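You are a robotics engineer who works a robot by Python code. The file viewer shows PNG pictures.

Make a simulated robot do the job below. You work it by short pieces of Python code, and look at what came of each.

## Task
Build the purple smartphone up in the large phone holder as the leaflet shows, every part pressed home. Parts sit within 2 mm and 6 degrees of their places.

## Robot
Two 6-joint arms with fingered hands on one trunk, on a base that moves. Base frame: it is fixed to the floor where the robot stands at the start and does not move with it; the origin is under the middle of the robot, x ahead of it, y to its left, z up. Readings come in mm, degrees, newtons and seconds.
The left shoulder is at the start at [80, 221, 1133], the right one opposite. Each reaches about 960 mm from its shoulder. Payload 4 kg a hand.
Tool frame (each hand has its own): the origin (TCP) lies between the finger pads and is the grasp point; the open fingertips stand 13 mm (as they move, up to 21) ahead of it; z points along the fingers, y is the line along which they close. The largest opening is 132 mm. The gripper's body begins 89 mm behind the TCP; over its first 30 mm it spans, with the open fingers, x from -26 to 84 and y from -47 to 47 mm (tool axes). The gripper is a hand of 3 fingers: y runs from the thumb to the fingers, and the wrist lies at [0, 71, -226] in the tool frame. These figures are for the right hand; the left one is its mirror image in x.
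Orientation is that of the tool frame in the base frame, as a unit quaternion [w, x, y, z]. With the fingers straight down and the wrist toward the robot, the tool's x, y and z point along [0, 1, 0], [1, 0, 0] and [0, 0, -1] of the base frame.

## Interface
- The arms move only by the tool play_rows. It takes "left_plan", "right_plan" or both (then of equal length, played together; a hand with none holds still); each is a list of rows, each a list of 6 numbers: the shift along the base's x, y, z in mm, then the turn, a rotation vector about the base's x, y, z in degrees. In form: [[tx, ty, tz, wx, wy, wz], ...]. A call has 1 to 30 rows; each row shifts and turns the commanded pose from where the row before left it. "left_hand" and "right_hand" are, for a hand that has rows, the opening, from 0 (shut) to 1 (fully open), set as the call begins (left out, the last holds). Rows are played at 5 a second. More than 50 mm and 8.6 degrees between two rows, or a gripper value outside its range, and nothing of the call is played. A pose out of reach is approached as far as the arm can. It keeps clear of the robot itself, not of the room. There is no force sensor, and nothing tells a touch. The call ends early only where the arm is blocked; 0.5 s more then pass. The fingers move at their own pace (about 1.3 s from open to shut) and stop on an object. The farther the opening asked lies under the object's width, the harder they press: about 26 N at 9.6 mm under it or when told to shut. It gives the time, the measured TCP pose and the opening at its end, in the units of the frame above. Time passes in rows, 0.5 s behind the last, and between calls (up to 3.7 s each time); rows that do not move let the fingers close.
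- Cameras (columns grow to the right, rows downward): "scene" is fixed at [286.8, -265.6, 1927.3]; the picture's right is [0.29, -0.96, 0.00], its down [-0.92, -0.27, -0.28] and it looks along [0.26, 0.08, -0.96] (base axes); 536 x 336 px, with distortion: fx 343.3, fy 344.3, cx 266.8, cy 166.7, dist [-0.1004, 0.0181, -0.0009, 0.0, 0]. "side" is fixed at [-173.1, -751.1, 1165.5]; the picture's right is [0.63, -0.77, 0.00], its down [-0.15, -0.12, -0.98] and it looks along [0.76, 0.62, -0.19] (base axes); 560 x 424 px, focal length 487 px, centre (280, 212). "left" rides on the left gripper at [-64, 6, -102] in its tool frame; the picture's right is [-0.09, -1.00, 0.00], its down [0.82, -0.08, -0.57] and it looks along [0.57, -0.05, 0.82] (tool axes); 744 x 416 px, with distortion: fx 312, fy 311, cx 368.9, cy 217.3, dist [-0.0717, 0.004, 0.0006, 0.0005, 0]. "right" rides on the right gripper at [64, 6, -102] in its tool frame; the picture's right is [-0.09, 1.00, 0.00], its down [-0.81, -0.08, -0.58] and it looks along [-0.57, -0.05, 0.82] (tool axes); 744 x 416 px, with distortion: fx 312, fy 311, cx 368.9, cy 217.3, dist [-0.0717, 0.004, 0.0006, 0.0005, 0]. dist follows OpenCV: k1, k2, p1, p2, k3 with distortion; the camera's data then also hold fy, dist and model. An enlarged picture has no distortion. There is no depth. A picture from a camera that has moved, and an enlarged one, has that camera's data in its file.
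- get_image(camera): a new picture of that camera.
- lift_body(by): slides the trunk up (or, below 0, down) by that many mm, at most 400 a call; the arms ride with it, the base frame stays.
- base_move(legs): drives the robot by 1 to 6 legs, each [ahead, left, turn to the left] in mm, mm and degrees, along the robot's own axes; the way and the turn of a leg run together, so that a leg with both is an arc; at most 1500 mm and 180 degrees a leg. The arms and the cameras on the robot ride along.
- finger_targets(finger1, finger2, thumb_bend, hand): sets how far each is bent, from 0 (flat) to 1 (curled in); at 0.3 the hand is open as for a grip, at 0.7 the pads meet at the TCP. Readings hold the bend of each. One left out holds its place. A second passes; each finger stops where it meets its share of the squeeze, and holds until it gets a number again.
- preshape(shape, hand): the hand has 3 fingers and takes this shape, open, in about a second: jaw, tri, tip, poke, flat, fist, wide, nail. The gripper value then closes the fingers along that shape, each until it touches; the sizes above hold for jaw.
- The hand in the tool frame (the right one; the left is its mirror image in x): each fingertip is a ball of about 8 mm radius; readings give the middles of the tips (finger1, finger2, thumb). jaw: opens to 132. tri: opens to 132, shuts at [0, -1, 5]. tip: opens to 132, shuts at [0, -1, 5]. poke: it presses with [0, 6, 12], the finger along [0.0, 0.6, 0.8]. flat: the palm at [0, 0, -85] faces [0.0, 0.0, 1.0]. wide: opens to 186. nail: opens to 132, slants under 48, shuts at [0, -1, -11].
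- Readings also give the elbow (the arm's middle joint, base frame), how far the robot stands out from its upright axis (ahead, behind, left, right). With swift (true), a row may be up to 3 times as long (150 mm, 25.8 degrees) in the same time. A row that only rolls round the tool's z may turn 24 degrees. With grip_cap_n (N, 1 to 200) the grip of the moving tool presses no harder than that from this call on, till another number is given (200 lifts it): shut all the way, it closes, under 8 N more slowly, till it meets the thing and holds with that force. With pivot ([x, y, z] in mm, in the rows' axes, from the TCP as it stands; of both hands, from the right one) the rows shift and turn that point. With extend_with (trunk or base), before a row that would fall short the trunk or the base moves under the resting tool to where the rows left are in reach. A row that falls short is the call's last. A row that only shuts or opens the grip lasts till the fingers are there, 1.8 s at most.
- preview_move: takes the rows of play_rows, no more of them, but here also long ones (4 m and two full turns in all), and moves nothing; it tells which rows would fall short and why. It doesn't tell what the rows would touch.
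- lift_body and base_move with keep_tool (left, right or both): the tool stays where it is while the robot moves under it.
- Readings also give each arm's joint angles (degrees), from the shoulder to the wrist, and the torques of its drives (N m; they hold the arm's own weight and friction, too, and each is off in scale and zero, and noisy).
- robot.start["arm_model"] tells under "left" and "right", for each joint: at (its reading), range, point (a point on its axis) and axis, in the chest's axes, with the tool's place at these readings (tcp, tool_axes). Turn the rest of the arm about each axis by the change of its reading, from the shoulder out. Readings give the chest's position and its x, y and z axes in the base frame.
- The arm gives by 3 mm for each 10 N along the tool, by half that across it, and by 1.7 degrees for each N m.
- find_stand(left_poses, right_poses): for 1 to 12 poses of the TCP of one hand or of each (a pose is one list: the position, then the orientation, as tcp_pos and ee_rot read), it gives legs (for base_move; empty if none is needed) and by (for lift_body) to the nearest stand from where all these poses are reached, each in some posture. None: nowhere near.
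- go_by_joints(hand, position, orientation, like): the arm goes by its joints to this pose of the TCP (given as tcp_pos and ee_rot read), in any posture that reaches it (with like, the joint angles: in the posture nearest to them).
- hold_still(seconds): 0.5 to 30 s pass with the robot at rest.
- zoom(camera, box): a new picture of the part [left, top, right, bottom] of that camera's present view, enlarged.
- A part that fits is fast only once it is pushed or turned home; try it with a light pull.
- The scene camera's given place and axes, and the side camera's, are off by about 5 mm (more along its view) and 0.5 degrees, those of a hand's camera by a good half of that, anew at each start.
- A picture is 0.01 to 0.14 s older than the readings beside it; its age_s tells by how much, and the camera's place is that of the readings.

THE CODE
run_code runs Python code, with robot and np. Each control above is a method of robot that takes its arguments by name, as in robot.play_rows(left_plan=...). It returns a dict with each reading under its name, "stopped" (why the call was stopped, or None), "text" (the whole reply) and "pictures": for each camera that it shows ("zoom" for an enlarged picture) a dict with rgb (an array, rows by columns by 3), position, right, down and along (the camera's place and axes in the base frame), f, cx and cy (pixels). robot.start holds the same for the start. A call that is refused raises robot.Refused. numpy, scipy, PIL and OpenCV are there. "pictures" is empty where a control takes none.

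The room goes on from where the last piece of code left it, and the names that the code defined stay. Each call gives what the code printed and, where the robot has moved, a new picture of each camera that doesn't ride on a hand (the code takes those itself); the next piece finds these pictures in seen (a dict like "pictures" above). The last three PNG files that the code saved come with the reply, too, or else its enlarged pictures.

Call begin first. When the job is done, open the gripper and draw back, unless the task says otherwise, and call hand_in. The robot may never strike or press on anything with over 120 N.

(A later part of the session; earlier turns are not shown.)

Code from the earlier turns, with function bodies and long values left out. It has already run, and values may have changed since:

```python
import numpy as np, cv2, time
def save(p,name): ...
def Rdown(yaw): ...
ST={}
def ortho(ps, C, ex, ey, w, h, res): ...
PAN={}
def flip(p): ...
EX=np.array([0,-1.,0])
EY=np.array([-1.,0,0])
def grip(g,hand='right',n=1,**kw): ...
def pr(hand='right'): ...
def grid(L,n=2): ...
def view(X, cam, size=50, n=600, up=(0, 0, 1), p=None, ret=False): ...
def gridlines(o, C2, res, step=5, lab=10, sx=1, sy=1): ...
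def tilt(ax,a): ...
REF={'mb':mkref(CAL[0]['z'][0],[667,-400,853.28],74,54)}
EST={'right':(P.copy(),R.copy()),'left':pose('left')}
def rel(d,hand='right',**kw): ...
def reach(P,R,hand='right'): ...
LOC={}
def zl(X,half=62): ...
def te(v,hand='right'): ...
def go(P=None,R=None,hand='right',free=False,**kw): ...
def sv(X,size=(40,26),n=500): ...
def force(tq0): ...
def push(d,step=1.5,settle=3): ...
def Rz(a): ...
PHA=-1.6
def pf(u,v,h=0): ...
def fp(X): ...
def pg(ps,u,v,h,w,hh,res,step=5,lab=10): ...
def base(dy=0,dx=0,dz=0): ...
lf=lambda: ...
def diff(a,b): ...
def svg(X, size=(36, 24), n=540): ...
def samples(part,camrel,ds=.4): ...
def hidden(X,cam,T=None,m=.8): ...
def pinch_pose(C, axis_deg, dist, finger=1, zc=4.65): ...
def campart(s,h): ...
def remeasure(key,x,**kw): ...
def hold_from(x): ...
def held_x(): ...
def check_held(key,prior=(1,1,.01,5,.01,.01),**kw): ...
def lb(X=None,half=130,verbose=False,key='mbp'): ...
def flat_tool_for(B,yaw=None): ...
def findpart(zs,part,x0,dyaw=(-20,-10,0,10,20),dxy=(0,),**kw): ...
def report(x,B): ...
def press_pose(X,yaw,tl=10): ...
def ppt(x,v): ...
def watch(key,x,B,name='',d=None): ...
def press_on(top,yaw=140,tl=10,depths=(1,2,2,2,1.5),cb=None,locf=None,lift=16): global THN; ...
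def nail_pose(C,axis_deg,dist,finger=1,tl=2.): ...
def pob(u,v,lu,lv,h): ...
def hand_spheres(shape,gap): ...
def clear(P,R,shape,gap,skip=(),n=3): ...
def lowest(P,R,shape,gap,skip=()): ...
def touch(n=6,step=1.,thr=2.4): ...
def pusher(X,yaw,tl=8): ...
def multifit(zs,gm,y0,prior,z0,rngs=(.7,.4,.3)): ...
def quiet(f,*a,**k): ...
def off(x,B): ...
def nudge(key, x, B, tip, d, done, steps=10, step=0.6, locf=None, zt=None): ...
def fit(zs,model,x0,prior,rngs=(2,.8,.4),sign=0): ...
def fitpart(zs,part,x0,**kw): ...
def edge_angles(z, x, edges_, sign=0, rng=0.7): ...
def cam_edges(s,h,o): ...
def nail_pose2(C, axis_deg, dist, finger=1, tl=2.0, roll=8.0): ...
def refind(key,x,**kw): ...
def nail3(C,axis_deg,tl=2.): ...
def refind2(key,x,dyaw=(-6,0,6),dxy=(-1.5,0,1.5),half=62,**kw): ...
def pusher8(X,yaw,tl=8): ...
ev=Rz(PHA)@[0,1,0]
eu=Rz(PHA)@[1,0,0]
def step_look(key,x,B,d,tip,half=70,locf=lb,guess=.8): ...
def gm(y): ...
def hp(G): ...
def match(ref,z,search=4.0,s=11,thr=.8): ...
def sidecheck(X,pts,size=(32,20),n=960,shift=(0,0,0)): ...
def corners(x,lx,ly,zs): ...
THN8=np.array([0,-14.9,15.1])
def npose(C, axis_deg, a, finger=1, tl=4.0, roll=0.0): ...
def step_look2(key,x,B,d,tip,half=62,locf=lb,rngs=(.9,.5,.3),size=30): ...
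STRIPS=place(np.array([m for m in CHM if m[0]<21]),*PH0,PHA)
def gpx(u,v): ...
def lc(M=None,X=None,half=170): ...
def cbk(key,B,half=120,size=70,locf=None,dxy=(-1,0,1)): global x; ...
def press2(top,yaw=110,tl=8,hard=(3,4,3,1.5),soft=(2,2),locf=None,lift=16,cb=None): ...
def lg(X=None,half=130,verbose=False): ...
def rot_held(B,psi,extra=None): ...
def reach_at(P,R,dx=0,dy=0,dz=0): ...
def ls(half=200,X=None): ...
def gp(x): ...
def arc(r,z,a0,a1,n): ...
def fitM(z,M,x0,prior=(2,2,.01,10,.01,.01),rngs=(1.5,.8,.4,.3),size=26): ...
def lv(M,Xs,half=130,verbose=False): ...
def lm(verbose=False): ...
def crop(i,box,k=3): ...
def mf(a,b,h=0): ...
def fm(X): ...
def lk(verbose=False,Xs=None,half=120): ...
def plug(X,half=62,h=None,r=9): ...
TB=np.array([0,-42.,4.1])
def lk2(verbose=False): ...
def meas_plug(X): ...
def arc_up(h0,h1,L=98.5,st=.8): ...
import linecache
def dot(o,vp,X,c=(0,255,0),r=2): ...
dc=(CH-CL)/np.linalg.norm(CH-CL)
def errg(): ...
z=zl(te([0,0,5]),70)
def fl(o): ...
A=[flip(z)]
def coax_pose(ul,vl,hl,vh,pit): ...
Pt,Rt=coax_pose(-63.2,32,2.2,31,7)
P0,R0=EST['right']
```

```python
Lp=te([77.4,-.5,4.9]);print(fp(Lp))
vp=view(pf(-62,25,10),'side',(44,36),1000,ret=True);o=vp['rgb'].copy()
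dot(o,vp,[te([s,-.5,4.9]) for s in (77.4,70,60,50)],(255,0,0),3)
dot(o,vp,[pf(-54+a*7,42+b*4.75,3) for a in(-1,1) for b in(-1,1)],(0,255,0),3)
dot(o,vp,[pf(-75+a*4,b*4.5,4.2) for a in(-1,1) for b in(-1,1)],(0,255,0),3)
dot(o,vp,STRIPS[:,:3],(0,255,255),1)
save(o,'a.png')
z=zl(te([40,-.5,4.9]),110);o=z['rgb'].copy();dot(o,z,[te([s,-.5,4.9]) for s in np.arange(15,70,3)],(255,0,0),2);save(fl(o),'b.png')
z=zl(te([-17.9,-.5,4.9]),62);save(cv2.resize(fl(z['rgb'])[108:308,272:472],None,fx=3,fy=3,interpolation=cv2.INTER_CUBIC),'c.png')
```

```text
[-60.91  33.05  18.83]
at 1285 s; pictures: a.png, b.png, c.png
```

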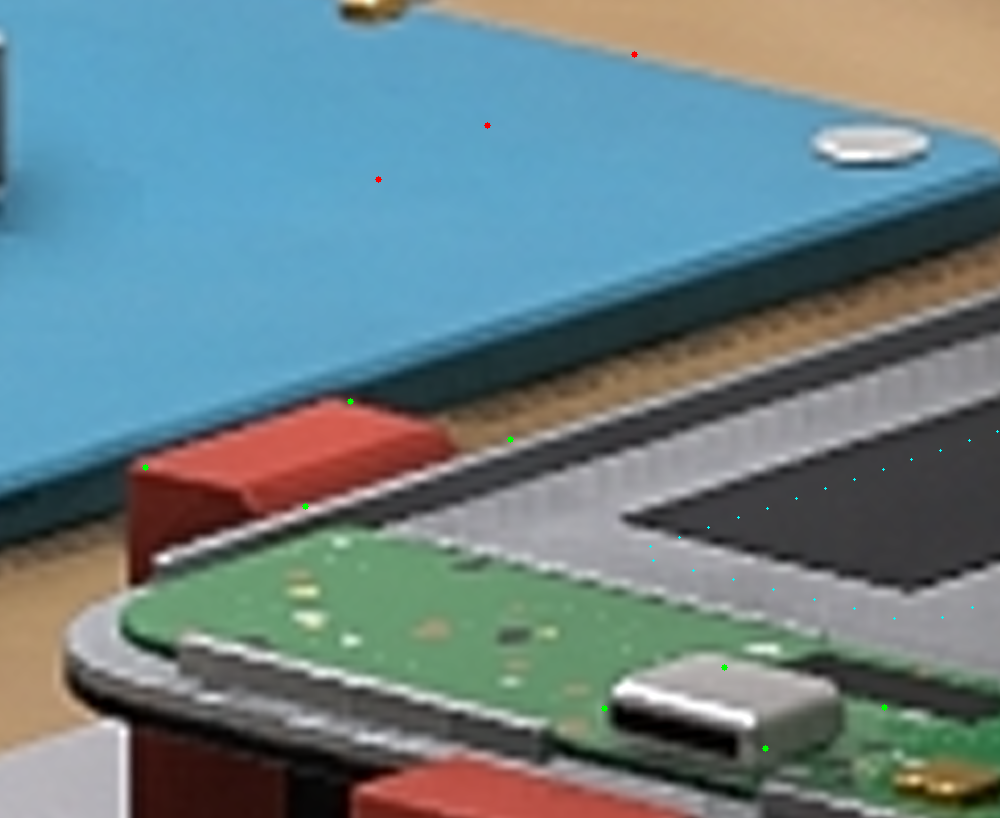

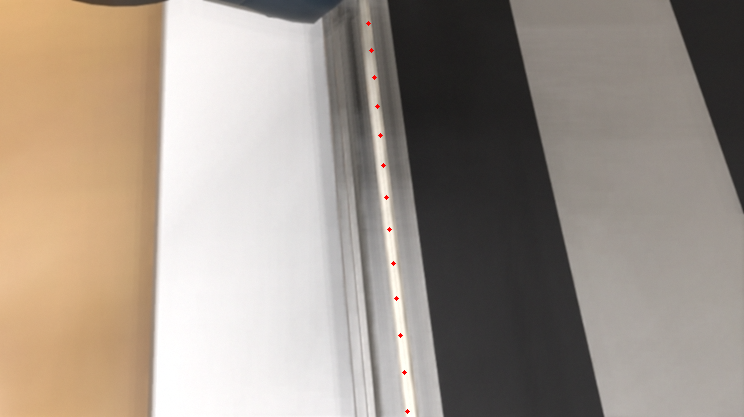

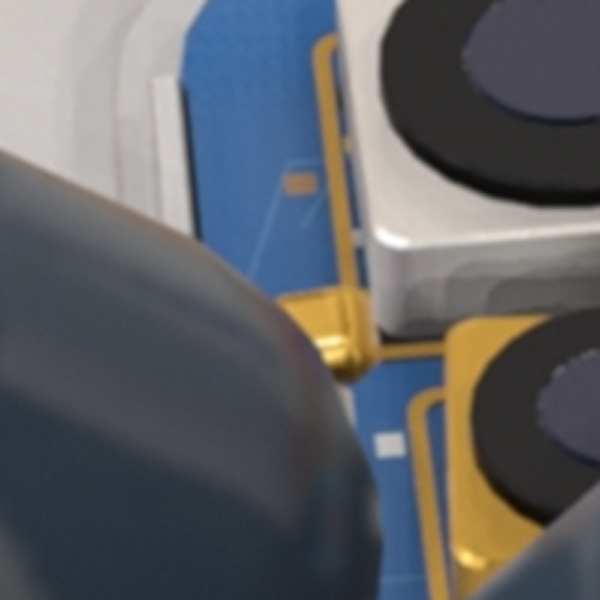

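```python
LT=np.array([77.2,-.5,4.9-6.6]);HT=np.array([-17.9,-.5,4.9+1.5])
Rt=Rdown(PHA-.3+90)@tilt('y',-11.5);Gt=pf(14.0,31.9,12.3);Pt=Gt-Rt@[0,-.5,4.9]
print(fp(Pt+Rt@LT),fp(Pt+Rt@HT),reach(Pt,Rt)[0],clear(Pt,Rt,'jaw',0),clear(Pt,Rt,'jaw',12))
go(Pt+[0,0,4],Rt,step=6,astep=2,settle=2);lm(True);print(fp(te(LT)),fp(te(HT)))
vp=view(pf(-62,25,6),'side',(44,30),1000,ret=True);o=vp['rgb'].copy()
dot(o,vp,[te(LT),pf(-63.2,33,1.6)],(255,0,0),3);dot(o,vp,STRIPS[:,:3],(0,255,255),1);save(o,'a.png')
z=zl(te([40,-.5,4.9]),110);o=z['rgb'].copy();dot(o,z,[te(HT+(LT-HT)*s) for s in np.arange(.35,1,.04)],(255,0,0),2);save(fl(o),'b.png')
```

```text
[-62.96  32.3    3.38] [31.84 31.81 14.4 ] 7.533633008870794 [(1.1, 'wallL', 'f1'), (1.6, 'floor', 'thn'), (6.4, 'board', 'f2n')] [(1.6, 'floor', 'thn'), (5.2, 'wallL', 'f1'), (10.7, 'board', 'f2')]
loc_edges [-0.36 -0.64  0.13 -0.   -0.01 -0.04] (133, 154, 0.014)
[-63.36  31.54   7.86] [31.49 31.12 18.45]
at 1286 s; pictures: scene, side, a.png, b.png
```

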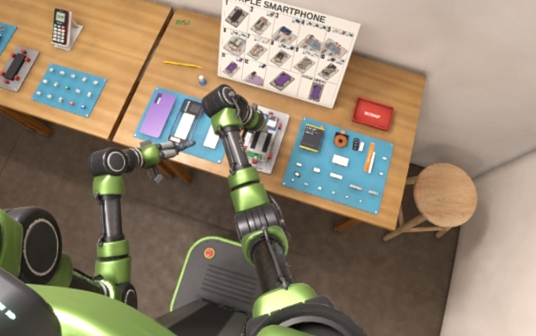

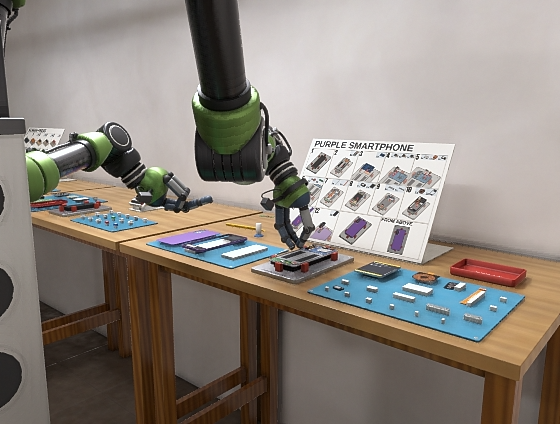

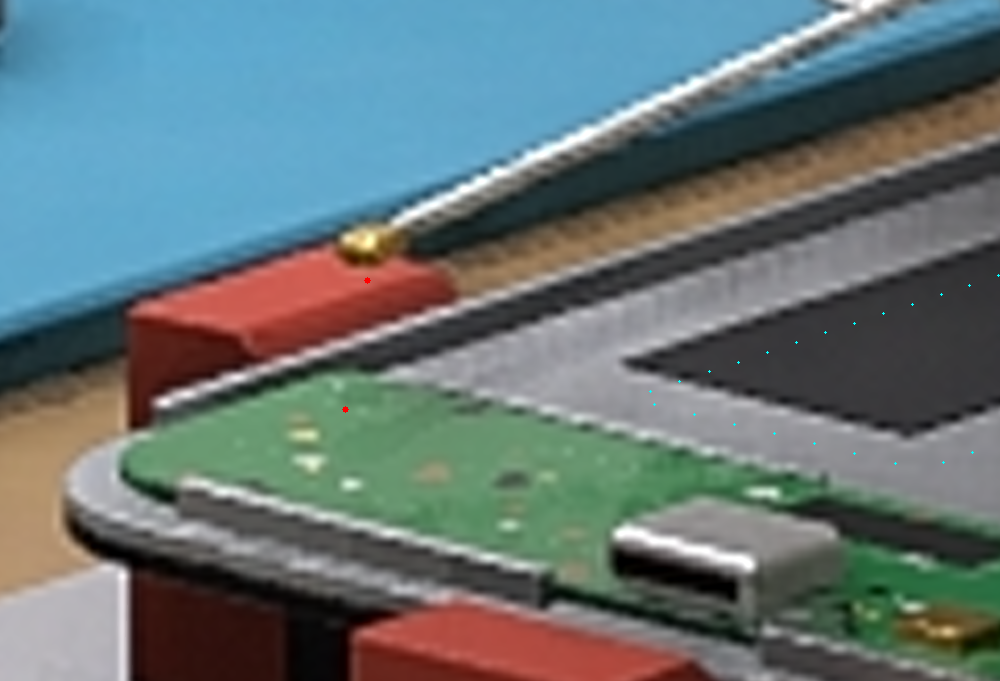

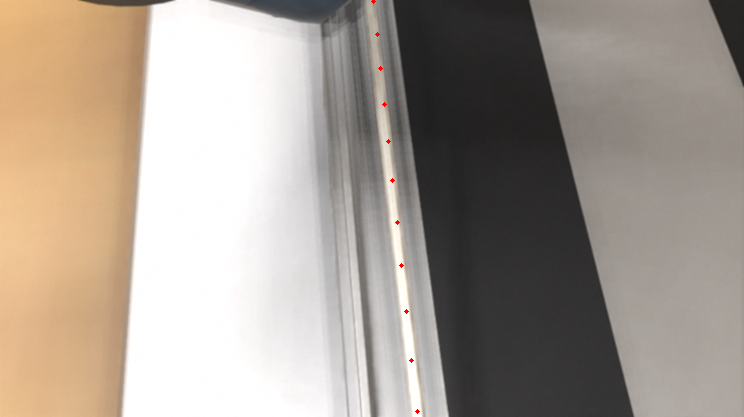

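```python
Pt2=Pt-eu*.3+[0,0,-.5]
push(list(Pt2-EST['right'][0]),step=1.5,settle=2);lm();print(fp(te(LT)),fp(te(HT)))
A=[sv(pf(-20,30,8),(100,50),1000)]
grip(.1);A.append(sv(pf(-20,30,8),(100,50),1000));save(np.vstack(A),'a.png')
rel([0,0,14],step=5);lm();save(flip(zl(pf(10,30,1),130)),'b.png')
```

```text
[-63.32  32.84   2.76] [31.51 32.34 13.58]
at 1291 s; pictures: scene, side, a.png, b.png
```

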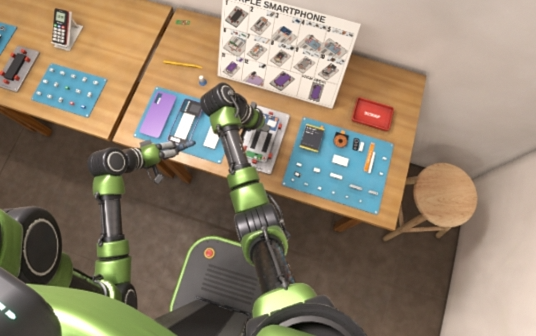

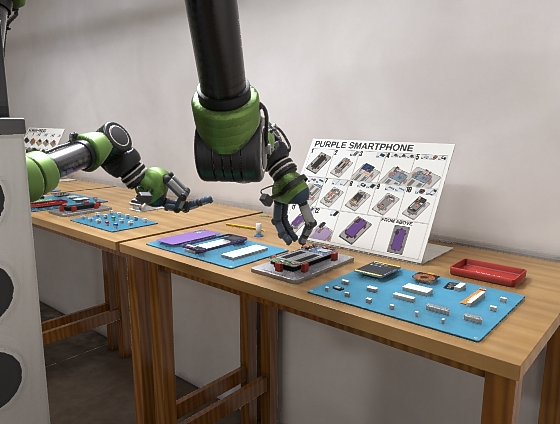

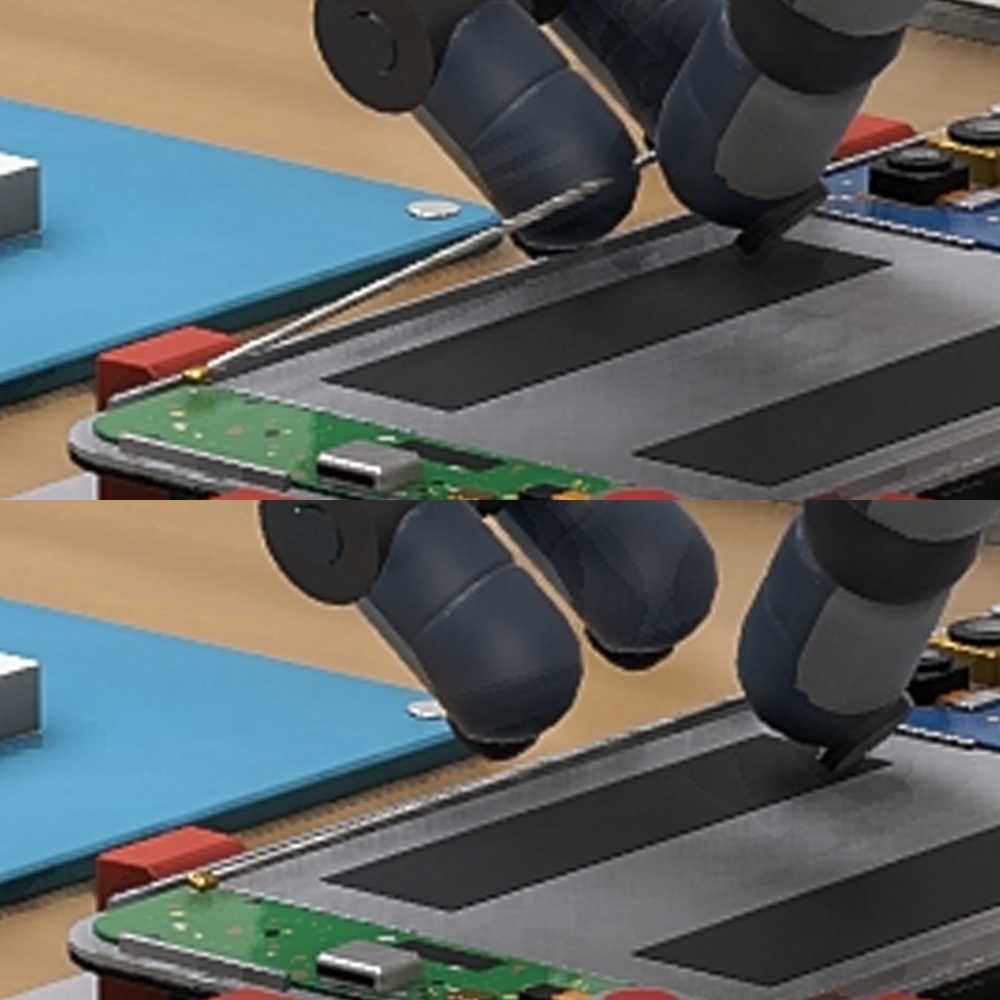

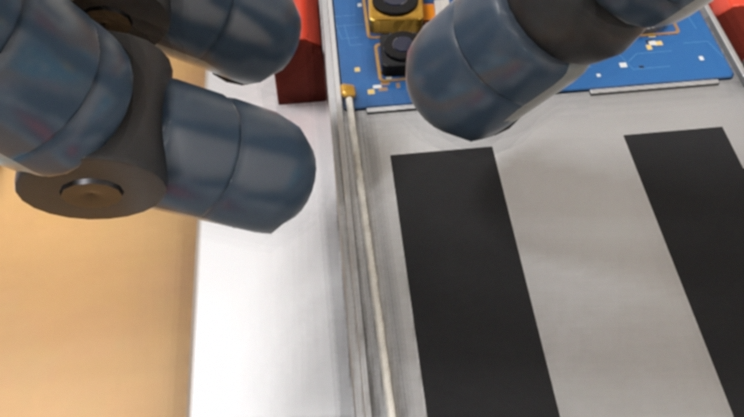

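```python
go(pf(10,25,24),Rdown(88),step=8,right_hand=.4);lm(True)
zH=zl(pf(32.6,33,1.6),62);A=[pg([zH],33,31,1.6,16,16,.032,1,5)]
go(pf(-25,25,22),Rdown(88),step=10);lc()
zL=zl(pf(-63.2,33,1.6),62);A.append(pg([zL],-63,31,1.6,16,16,.032,1,5))
save(grid(A),'a.png')
save(np.vstack([sv(pf(-62,33,2),(16,8),900),sv(pf(33,33,2),(16,8),900)]),'b.png')
```

```text
loc_edges [ 0.04 -0.05  0.59 -0.01 -0.    0.  ] (148, 148, 0.018)
Traceback (most recent call last):
  File "code249", line 3, in <module>
    go(pf(-25,25,22),Rdown(88),step=10);lc()
    ~~^^^^^^^^^^^^^^^^^^^^^^^^^^^^^^^^^
  File "code57", line 4, in go
    r=_go(P,R,hand,**kw)
  File "code39", line 13, in go
    if m<.7: raise Exception('out of reach %s %s %s'%(t,m,q.round(0)))
             ^^^^^^^^^^^^^^^^^^^^^^^^^^^^^^^^^^^^^^^^^^^^^^^^^^^^^^^^^
Exception: out of reach 1 -2.805151325512482 [ -33.   27.    0.   67.  -36. -115.  -65.]
at 1292 s; pictures: scene, side, 3067_zoom.png, 3068_zoom.png, 3069_zoom.png
```

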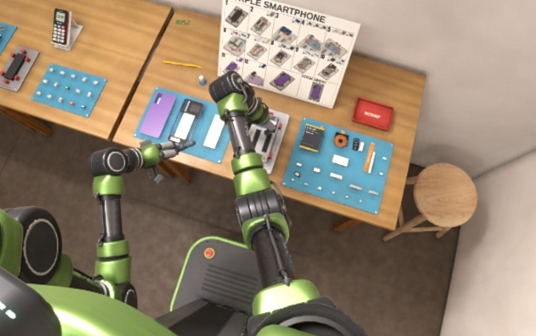

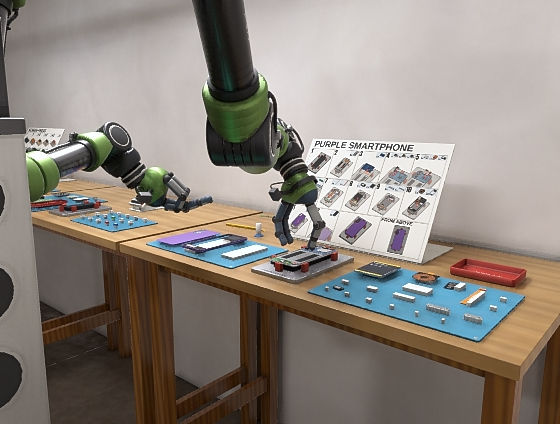

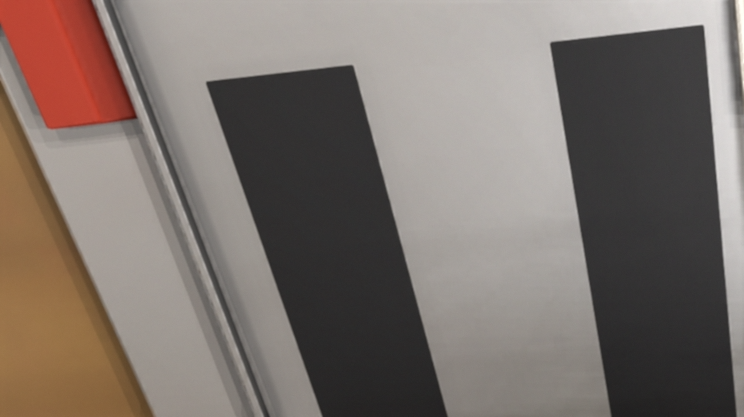

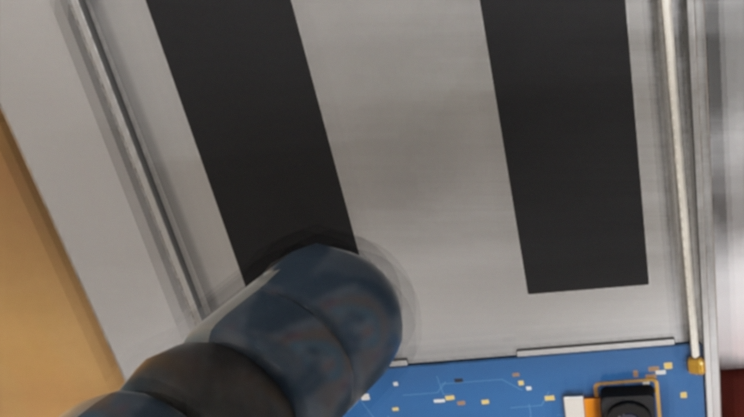

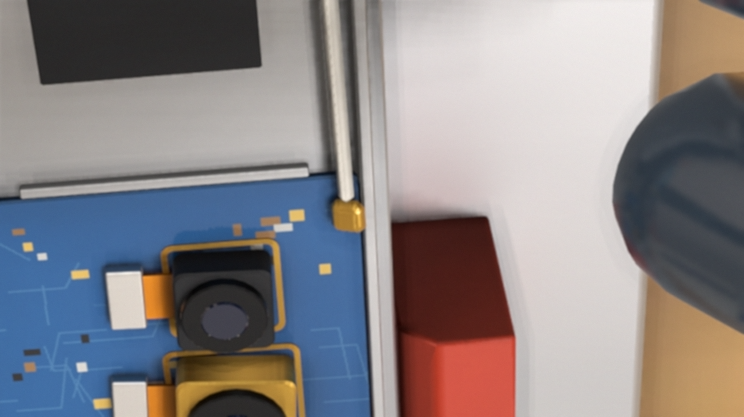

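```python
save(A[0],'a.png')
print(ST['chest position'],ST['robot x, y, heading'])
tests={'look':(pf(-25,25,22),Rdown(88)),'pressL':press_pose(pf(-63,33,2),100,8),'pressL60':press_pose(pf(-63,33,2),60,8),'pressM':press_pose(pf(-15,33,2),90,8),'flexpick':(np.array([760,-494,848.]),Rdown(75)),'flexpick100':(np.array([760,-494,848.]),Rdown(100)),'flexpl':(pf(35,0,5),Rdown(75))}
for dy,dz in ((0,0),(0,30),(0,60),(50,0),(50,30),(119,0),(119,30),(119,60)):
    print(dy,dz,{k:round(float(reach_at(*v,dy=dy,dz=dz)[0]),0) for k,v in tests.items()})
```

```text
[112.5, -119.0, 1437.6] [111.7, -119.0, -0.2]
0 0 {'look': -3.0, 'pressL': 3.0, 'pressL60': -41.0, 'pressM': 4.0, 'flexpick': 24.0, 'flexpick100': 37.0, 'flexpl': 5.0}
0 30 {'look': 4.0, 'pressL': 8.0, 'pressL60': -22.0, 'pressM': 9.0, 'flexpick': 11.0, 'flexpick100': 29.0, 'flexpl': 11.0}
0 60 {'look': 8.0, 'pressL': 12.0, 'pressL60': -2.0, 'pressM': 14.0, 'flexpick': -7.0, 'flexpick100': 18.0, 'flexpl': -1.0}
50 0 {'look': 0.0, 'pressL': 4.0, 'pressL60': -41.0, 'pressM': 4.0, 'flexpick': 18.0, 'flexpick100': 33.0, 'flexpl': 4.0}
50 30 {'look': 4.0, 'pressL': 9.0, 'pressL60': -24.0, 'pressM': 8.0, 'flexpick': -6.0, 'flexpick100': 24.0, 'flexpl': 9.0}
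119 0 {'look': 2.0, 'pressL': 7.0, 'pressL60': -36.0, 'pressM': 6.0, 'flexpick': -6.0, 'flexpick100': 24.0, 'flexpl': 5.0}
119 30 {'look': 6.0, 'pressL': 11.0, 'pressL60': -20.0, 'pressM': 10.0, 'flexpick': -12.0, 'flexpick100': 12.0, 'flexpl': 9.0}
119 60 {'look': 10.0, 'pressL': 15.0, 'pressL60': -3.0, 'pressM': 14.0, 'flexpick': -24.0, 'flexpick100': -7.0, 'flexpl': 15.0}
at 1292 s; pictures: a.png
```

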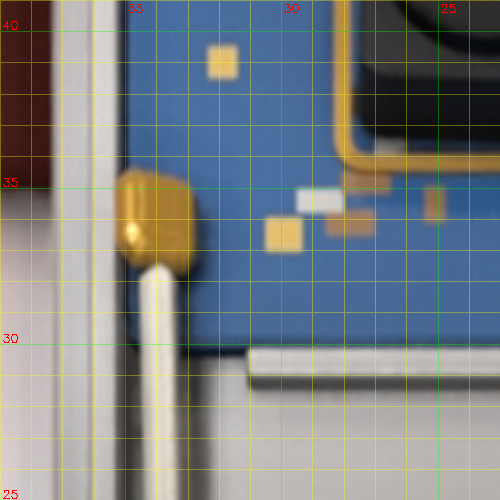

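```python
base(dz=25);go(pf(-25,25,24),Rdown(90),step=12);lc()
zL=zl(pf(-63.2,33,1.6),62);A.append(pg([zL],-63,31,1.6,16,16,.032,1,5))
save(grid(A),'a.png')
save(np.vstack([sv(pf(-62,33,2),(16,8),900),sv(pf(33,33,2),(16,8),900)]),'b.png')
```

```text
chest [ 113.5 -117.2 1459.1]
at 1295 s; pictures: scene, side, a.png, b.png
```

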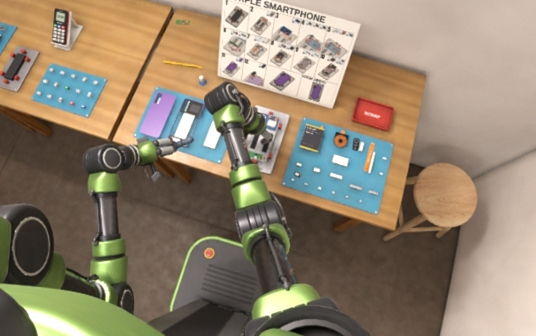

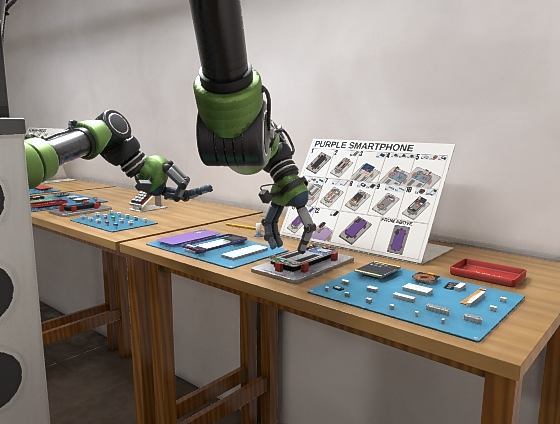

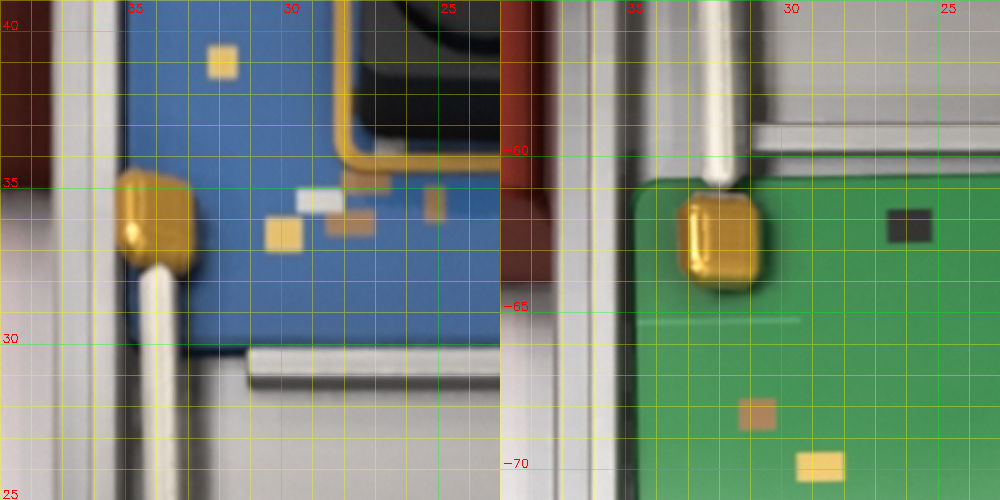

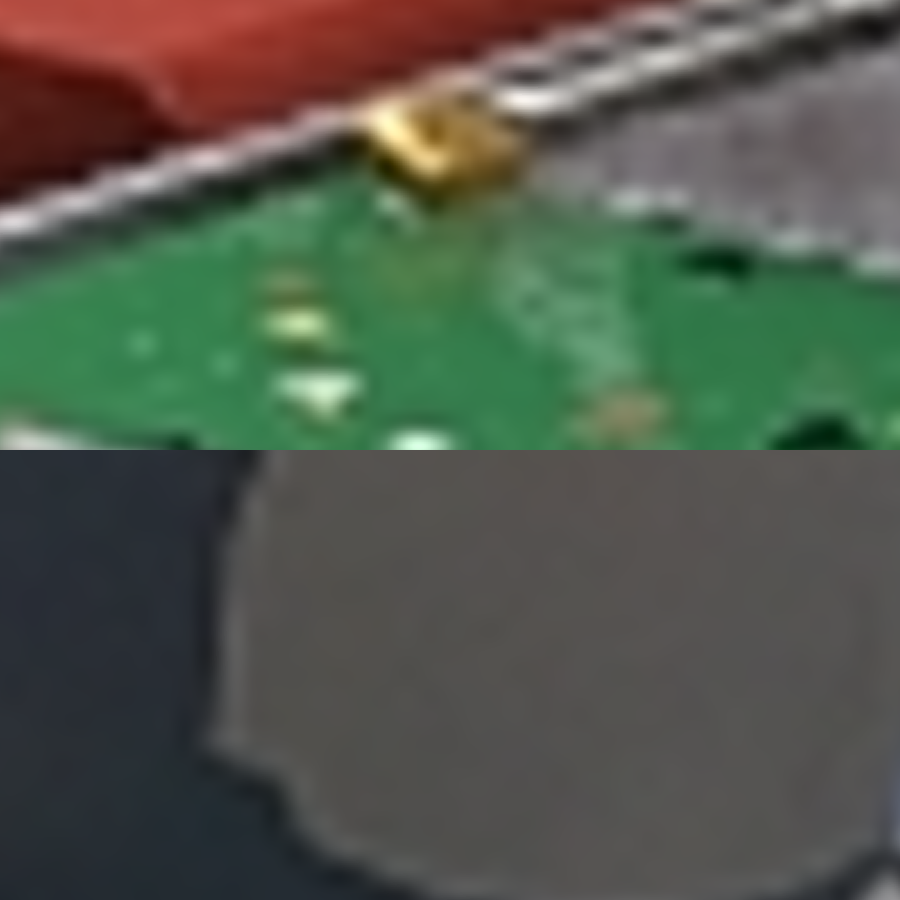

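```python
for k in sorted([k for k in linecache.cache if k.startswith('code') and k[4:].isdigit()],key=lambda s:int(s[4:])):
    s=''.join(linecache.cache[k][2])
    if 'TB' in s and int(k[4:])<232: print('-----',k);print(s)
save(A[0],'a.png')
```

```text
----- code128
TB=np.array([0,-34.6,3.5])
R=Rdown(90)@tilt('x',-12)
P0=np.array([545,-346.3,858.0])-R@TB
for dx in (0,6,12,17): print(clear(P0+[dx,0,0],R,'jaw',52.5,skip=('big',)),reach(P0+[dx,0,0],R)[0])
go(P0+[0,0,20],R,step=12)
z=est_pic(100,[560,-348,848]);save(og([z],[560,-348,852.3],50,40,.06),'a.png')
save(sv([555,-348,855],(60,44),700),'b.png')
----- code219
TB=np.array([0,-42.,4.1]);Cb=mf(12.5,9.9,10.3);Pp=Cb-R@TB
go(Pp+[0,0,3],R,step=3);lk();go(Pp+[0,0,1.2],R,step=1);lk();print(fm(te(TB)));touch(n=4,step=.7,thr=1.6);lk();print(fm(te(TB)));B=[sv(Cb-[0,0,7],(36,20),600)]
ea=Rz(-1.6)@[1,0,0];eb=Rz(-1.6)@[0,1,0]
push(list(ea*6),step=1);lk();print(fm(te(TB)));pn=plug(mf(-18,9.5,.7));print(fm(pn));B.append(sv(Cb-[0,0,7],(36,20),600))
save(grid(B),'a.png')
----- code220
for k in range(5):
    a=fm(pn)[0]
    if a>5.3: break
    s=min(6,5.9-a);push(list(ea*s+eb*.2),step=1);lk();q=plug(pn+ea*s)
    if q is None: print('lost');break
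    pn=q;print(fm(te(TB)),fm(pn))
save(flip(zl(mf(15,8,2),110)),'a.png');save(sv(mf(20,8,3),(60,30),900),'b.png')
at 1295 s; pictures: a.png
```

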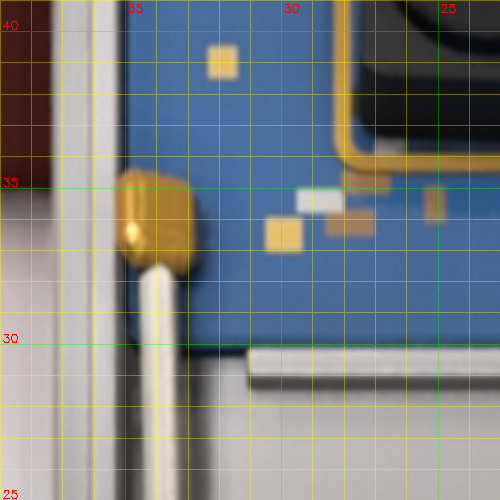

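```python
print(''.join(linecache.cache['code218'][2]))
for yaw in (90,110,130):
  for tl in (-8,8):
    R=Rdown(yaw)@tilt('x',tl);Cb=pf(33.6,34.6,11.2);Pp=Cb-R@TB
    print(yaw,tl,reach(Pp,R)[0],clear(Pp,R,'jaw',66,n=5),fp(Pp+R@[12,42,5]),fp(Pp+R@[-12,42,5]))
```

```text
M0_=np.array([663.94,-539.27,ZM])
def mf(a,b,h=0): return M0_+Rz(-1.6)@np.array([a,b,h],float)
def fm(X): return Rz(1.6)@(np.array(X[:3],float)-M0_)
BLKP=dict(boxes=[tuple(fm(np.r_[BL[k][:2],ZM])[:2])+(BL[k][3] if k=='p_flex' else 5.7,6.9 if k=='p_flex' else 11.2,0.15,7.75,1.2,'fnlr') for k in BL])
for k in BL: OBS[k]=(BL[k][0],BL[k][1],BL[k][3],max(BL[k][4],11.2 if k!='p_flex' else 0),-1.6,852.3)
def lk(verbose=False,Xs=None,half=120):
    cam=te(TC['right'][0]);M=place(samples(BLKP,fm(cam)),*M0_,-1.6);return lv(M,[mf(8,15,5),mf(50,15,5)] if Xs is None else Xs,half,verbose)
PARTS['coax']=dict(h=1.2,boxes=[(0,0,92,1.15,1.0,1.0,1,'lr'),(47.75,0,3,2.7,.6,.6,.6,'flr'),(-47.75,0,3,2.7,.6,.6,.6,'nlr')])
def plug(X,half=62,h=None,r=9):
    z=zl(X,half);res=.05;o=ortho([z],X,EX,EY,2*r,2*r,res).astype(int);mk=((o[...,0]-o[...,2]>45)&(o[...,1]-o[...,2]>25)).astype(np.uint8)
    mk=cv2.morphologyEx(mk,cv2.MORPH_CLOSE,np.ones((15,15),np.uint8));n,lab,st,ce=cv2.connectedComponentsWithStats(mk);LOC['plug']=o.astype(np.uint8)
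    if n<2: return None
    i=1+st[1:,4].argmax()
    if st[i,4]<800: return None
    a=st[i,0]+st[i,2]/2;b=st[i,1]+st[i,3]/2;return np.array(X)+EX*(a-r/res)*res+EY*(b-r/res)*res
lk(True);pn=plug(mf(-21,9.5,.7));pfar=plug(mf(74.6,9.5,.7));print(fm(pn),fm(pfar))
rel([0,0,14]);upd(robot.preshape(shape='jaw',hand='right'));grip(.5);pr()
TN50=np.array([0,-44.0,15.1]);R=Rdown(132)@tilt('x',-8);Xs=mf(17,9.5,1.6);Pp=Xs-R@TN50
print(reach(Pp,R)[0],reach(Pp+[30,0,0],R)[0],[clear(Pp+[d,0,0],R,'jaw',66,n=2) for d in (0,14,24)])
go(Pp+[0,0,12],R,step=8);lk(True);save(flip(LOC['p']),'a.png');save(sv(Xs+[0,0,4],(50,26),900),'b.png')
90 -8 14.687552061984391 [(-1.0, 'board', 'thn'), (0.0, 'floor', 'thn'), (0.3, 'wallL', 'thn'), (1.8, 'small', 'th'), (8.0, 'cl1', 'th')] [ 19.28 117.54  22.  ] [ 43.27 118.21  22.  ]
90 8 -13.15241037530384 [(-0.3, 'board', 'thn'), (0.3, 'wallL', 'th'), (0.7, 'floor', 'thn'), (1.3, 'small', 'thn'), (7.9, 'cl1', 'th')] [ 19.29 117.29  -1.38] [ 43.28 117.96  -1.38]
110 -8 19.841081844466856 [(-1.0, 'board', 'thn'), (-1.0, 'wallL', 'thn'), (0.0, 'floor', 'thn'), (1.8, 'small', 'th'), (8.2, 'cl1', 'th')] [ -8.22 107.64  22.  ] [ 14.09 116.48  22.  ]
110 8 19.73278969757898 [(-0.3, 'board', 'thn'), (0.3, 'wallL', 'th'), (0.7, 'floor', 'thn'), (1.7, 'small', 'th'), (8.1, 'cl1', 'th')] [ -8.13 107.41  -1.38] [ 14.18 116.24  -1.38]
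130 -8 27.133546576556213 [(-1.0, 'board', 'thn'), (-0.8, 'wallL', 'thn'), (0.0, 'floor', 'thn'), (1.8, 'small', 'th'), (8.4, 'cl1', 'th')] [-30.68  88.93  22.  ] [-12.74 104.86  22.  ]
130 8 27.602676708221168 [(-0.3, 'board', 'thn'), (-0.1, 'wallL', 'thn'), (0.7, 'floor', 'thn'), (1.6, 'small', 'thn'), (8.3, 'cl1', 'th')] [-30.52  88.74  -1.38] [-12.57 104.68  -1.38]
at 1295 s; pictures: none, as the robot has not moved
```

```python
THN=THN8
Pp,Rp=press_pose(pf(33.8,37.2,2.6),92,8);print(reach(Pp,Rp)[0],clear(Pp,Rp,'jaw',10.5,n=4),clear(Pp-ev*2.5,Rp,'jaw',10.5,n=4))
go(Pp+[0,0,12],Rp,step=12,right_hand=.08);lm(True);go(Pp+[0,0,3],Rp,step=3);lm(True);print(fp(te(THN8)))
def look(X,size=(20,12),n=700,half=62):
    z=zl(X,half);cam=np.array(z['position']);d=np.array(X)-cam;d/=np.linalg.norm(d);ex=np.cross(d,[0,0,1.]);ex/=np.linalg.norm(ex);ey=np.cross(d,ex);res=size[0]/n
    o=ortho(z,X,ex,ey,size[0],size[1],res);LOC['vp']=dict(rgb=o,position=cam,right=ex,down=ey,along=d,f=np.linalg.norm(X-cam)/res,cx=o.shape[1]/2,cy=o.shape[0]/2);return o
o=look(pf(33.6,34,4),(26,18),900);dot(o,LOC['vp'],te(THN8),(255,0,0),3);save(o,'a.png');save(sv(pf(33.6,34,5),(30,20),900),'b.png')
```

```text
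14.254355476119628 [(0.9, 'wallL', 'thn'), (2.6, 'board', 'thn'), (2.7, 'floor', 'thn'), (4.4, 'small', 'th')] [(0.7, 'wallL', 'thn'), (1.7, 'board', 'thn'), (2.7, 'floor', 'thn'), (2.7, 'small', 'th')]
loc_edges [ 0.38  0.51  0.55 -0.    0.    0.01] (118, 164, 0.015)
loc_edges [-0.22 -0.6  -0.89 -0.   -0.    0.  ] (118, 164, 0.018)
[33.46 36.56  4.72]
at 1299 s; pictures: scene, side, a.png, b.png
```

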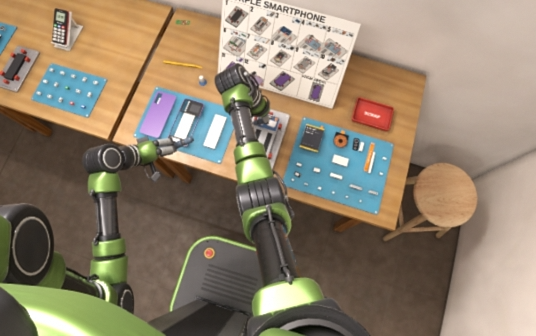

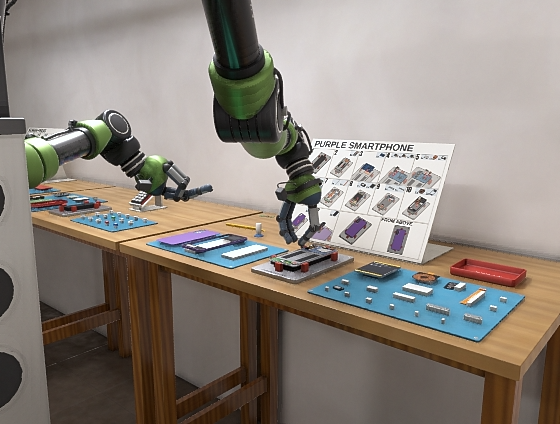

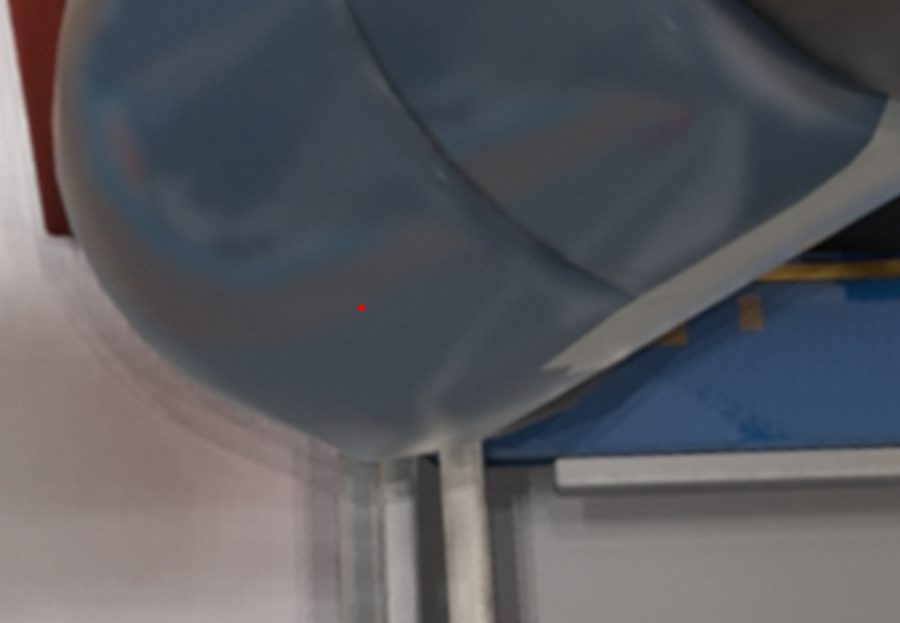

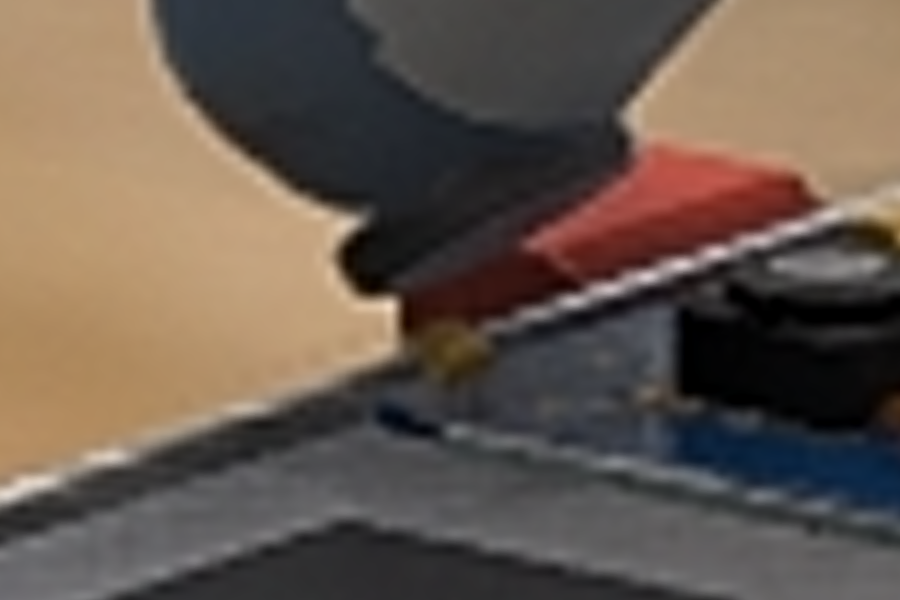

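```python
def cabv(u=26,h=2.2):
    z=zl(pf(u,33,h),62);o=ortho([z],pf(u,33,h),Rz(PHA)@EX,Rz(PHA)@EY,8,6,.02);return gridlines(o,(33,u),.02,1,1,-1,-1)
A=[cabv()];B=[]
tq=ST['right_joint torques']
for d in ([0,0,-1.2],[0,0,-1.0],list(-ev*1.0)):
    push(d,step=.6);lm();print(fp(te(THN8)),round(force(tq),1));A.append(cabv());B.append(sv(pf(33.6,34,4),(18,12),450))
save(grid(A,2),'a.png');save(grid(B,3),'b.png')
```

```text
[34.02 36.83  3.64] 1.2
[33.07 37.01  2.86] 1.6
[33.71 36.11  2.37] 2.8
at 1303 s; pictures: scene, side, a.png, b.png
```

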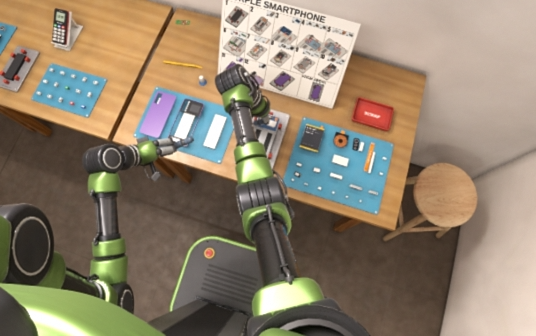

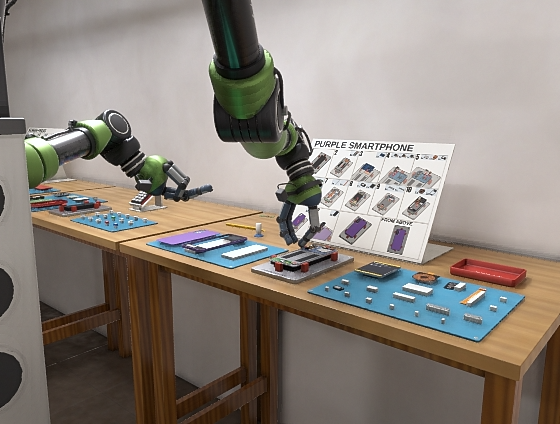

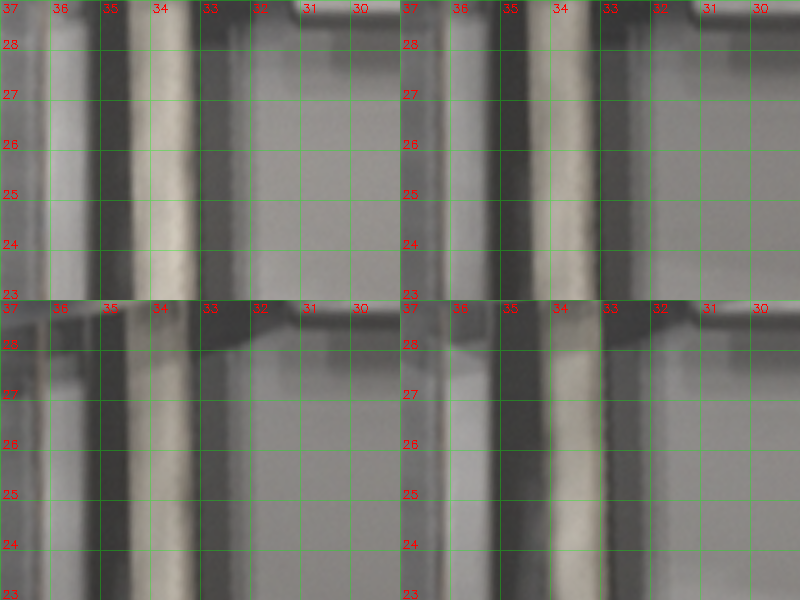

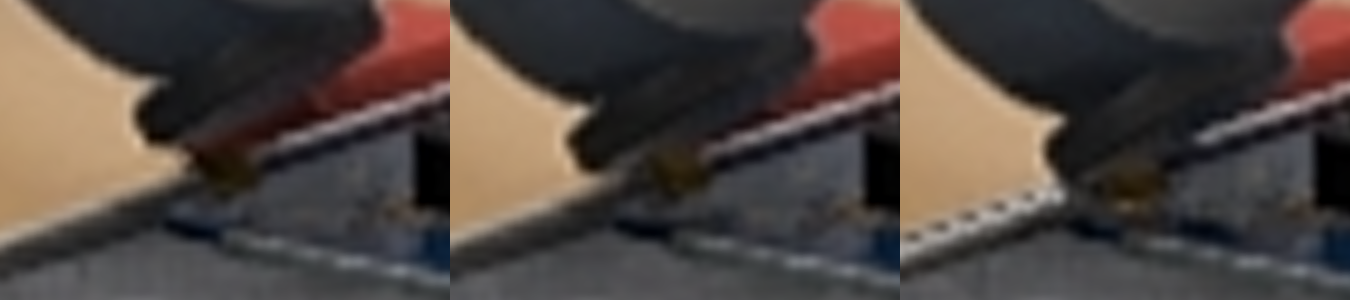

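```python
push([0,0,4],step=2,settle=0);go(pf(8,28,24),Rdown(90),step=8,right_hand=.4);lm()
def coaxlook():
    A=[pg([zl(pf(32.6,33,1.6),62)],33,31,1.6,16,16,.032,1,5)];B=[sv(pf(33,33,2),(16,8),900)]
    go(pf(-25,28,24),Rdown(90),step=12);lc()
    A.append(pg([zl(pf(-63.2,33,1.6),62)],-63,31,1.6,16,16,.032,1,5));B.append(sv(pf(-62,33,2),(16,8),900))
    save(grid(A),'a.png');save(np.vstack(B),'b.png')
coaxlook()
```

```text
at 1307 s; pictures: scene, side, a.png, b.png
```

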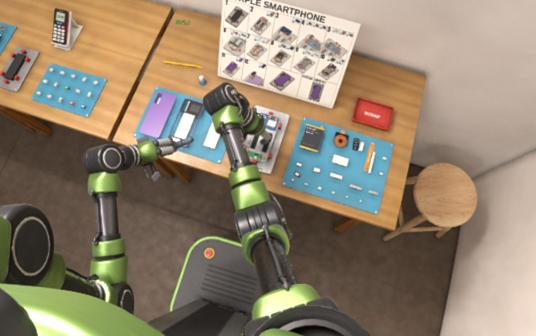

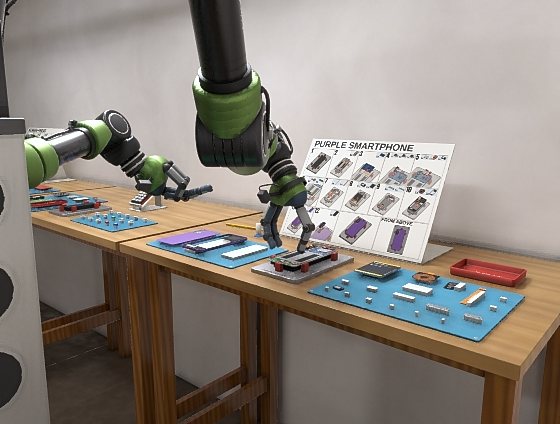

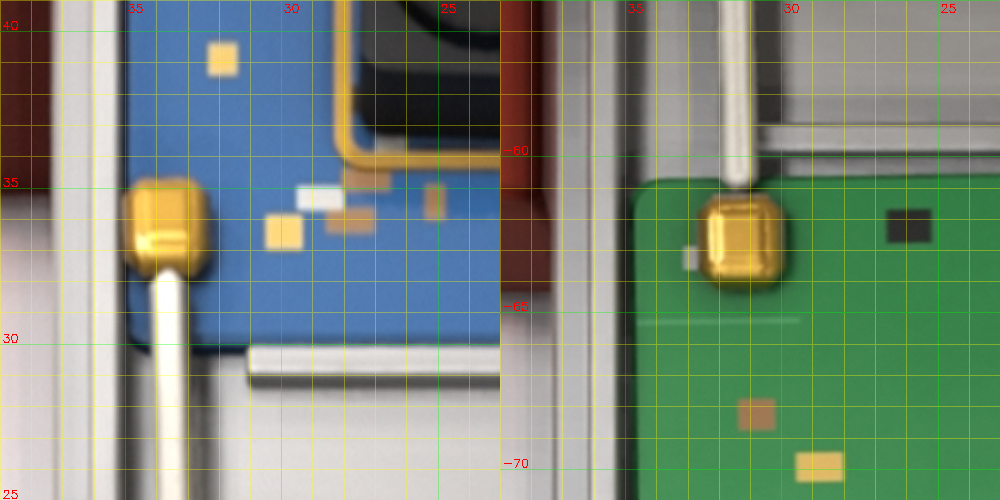

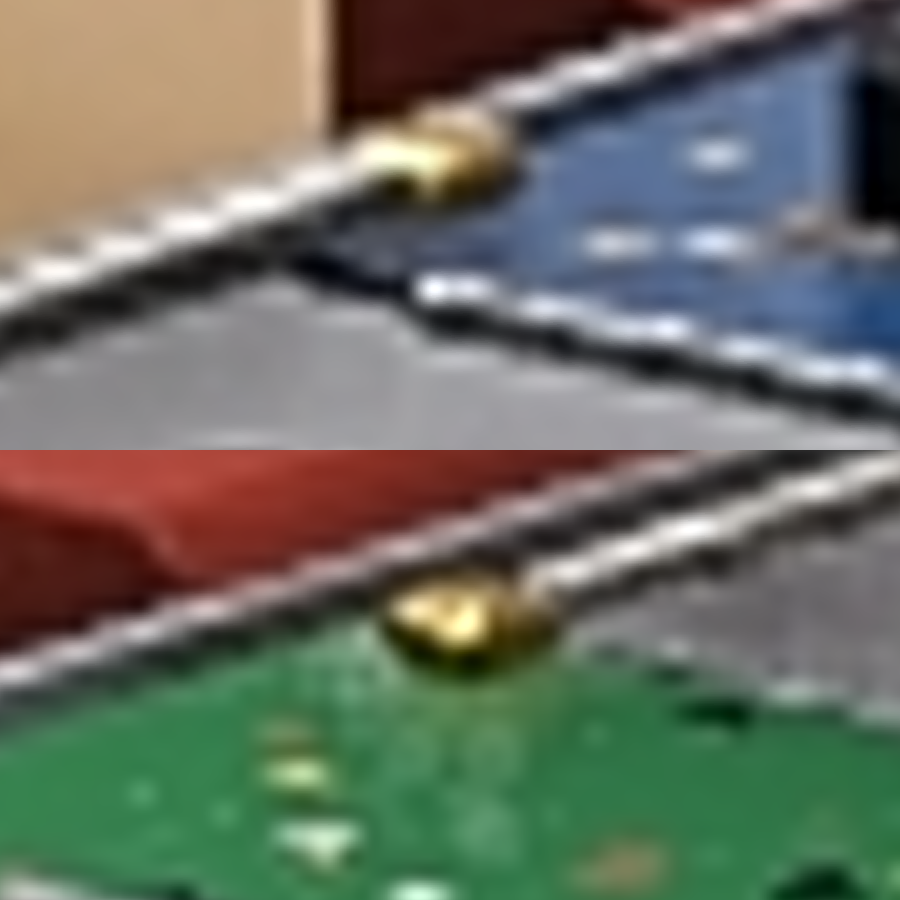

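```python
Pp,Rp=press_pose(pf(-62.6,27.4,1.4),98,8);print(reach(Pp,Rp)[0],reach(Pp+[0,0,12],Rp)[0],clear(Pp,Rp,'jaw',10.5,n=4),clear(Pp+ev*3.5,Rp,'jaw',10.5,n=4))
go(Pp+[0,0,12],Rp,step=10,right_hand=.08);lg(verbose=True);go(Pp+[0,0,3],Rp,step=3);lg(verbose=True);print(fp(te(THN8)))
save(flip(LOC['p']),'a.png');save(sv(pf(-62.6,30,3),(24,16),900),'b.png')
```

```text
5.677558689177161 3.969089408858096 [(0.5, 'gb', 'thn'), (1.5, 'floor', 'thn'), (4.4, 'wallL', 'th'), (5.2, 'cl3', 'th')] [(0.5, 'gb', 'thn'), (1.5, 'floor', 'thn'), (2.6, 'wallL', 'th'), (2.9, 'cl3', 'th')]
loc n 54 [-0.09  0.65  0.32 -0.   -0.01  0.  ] res 0.014
loc n 51 [ 0.19 -0.27 -0.49 -0.    0.01 -0.14] res 0.013
[-62.5   27.03   3.85]
at 1310 s; pictures: scene, side, a.png, b.png
```

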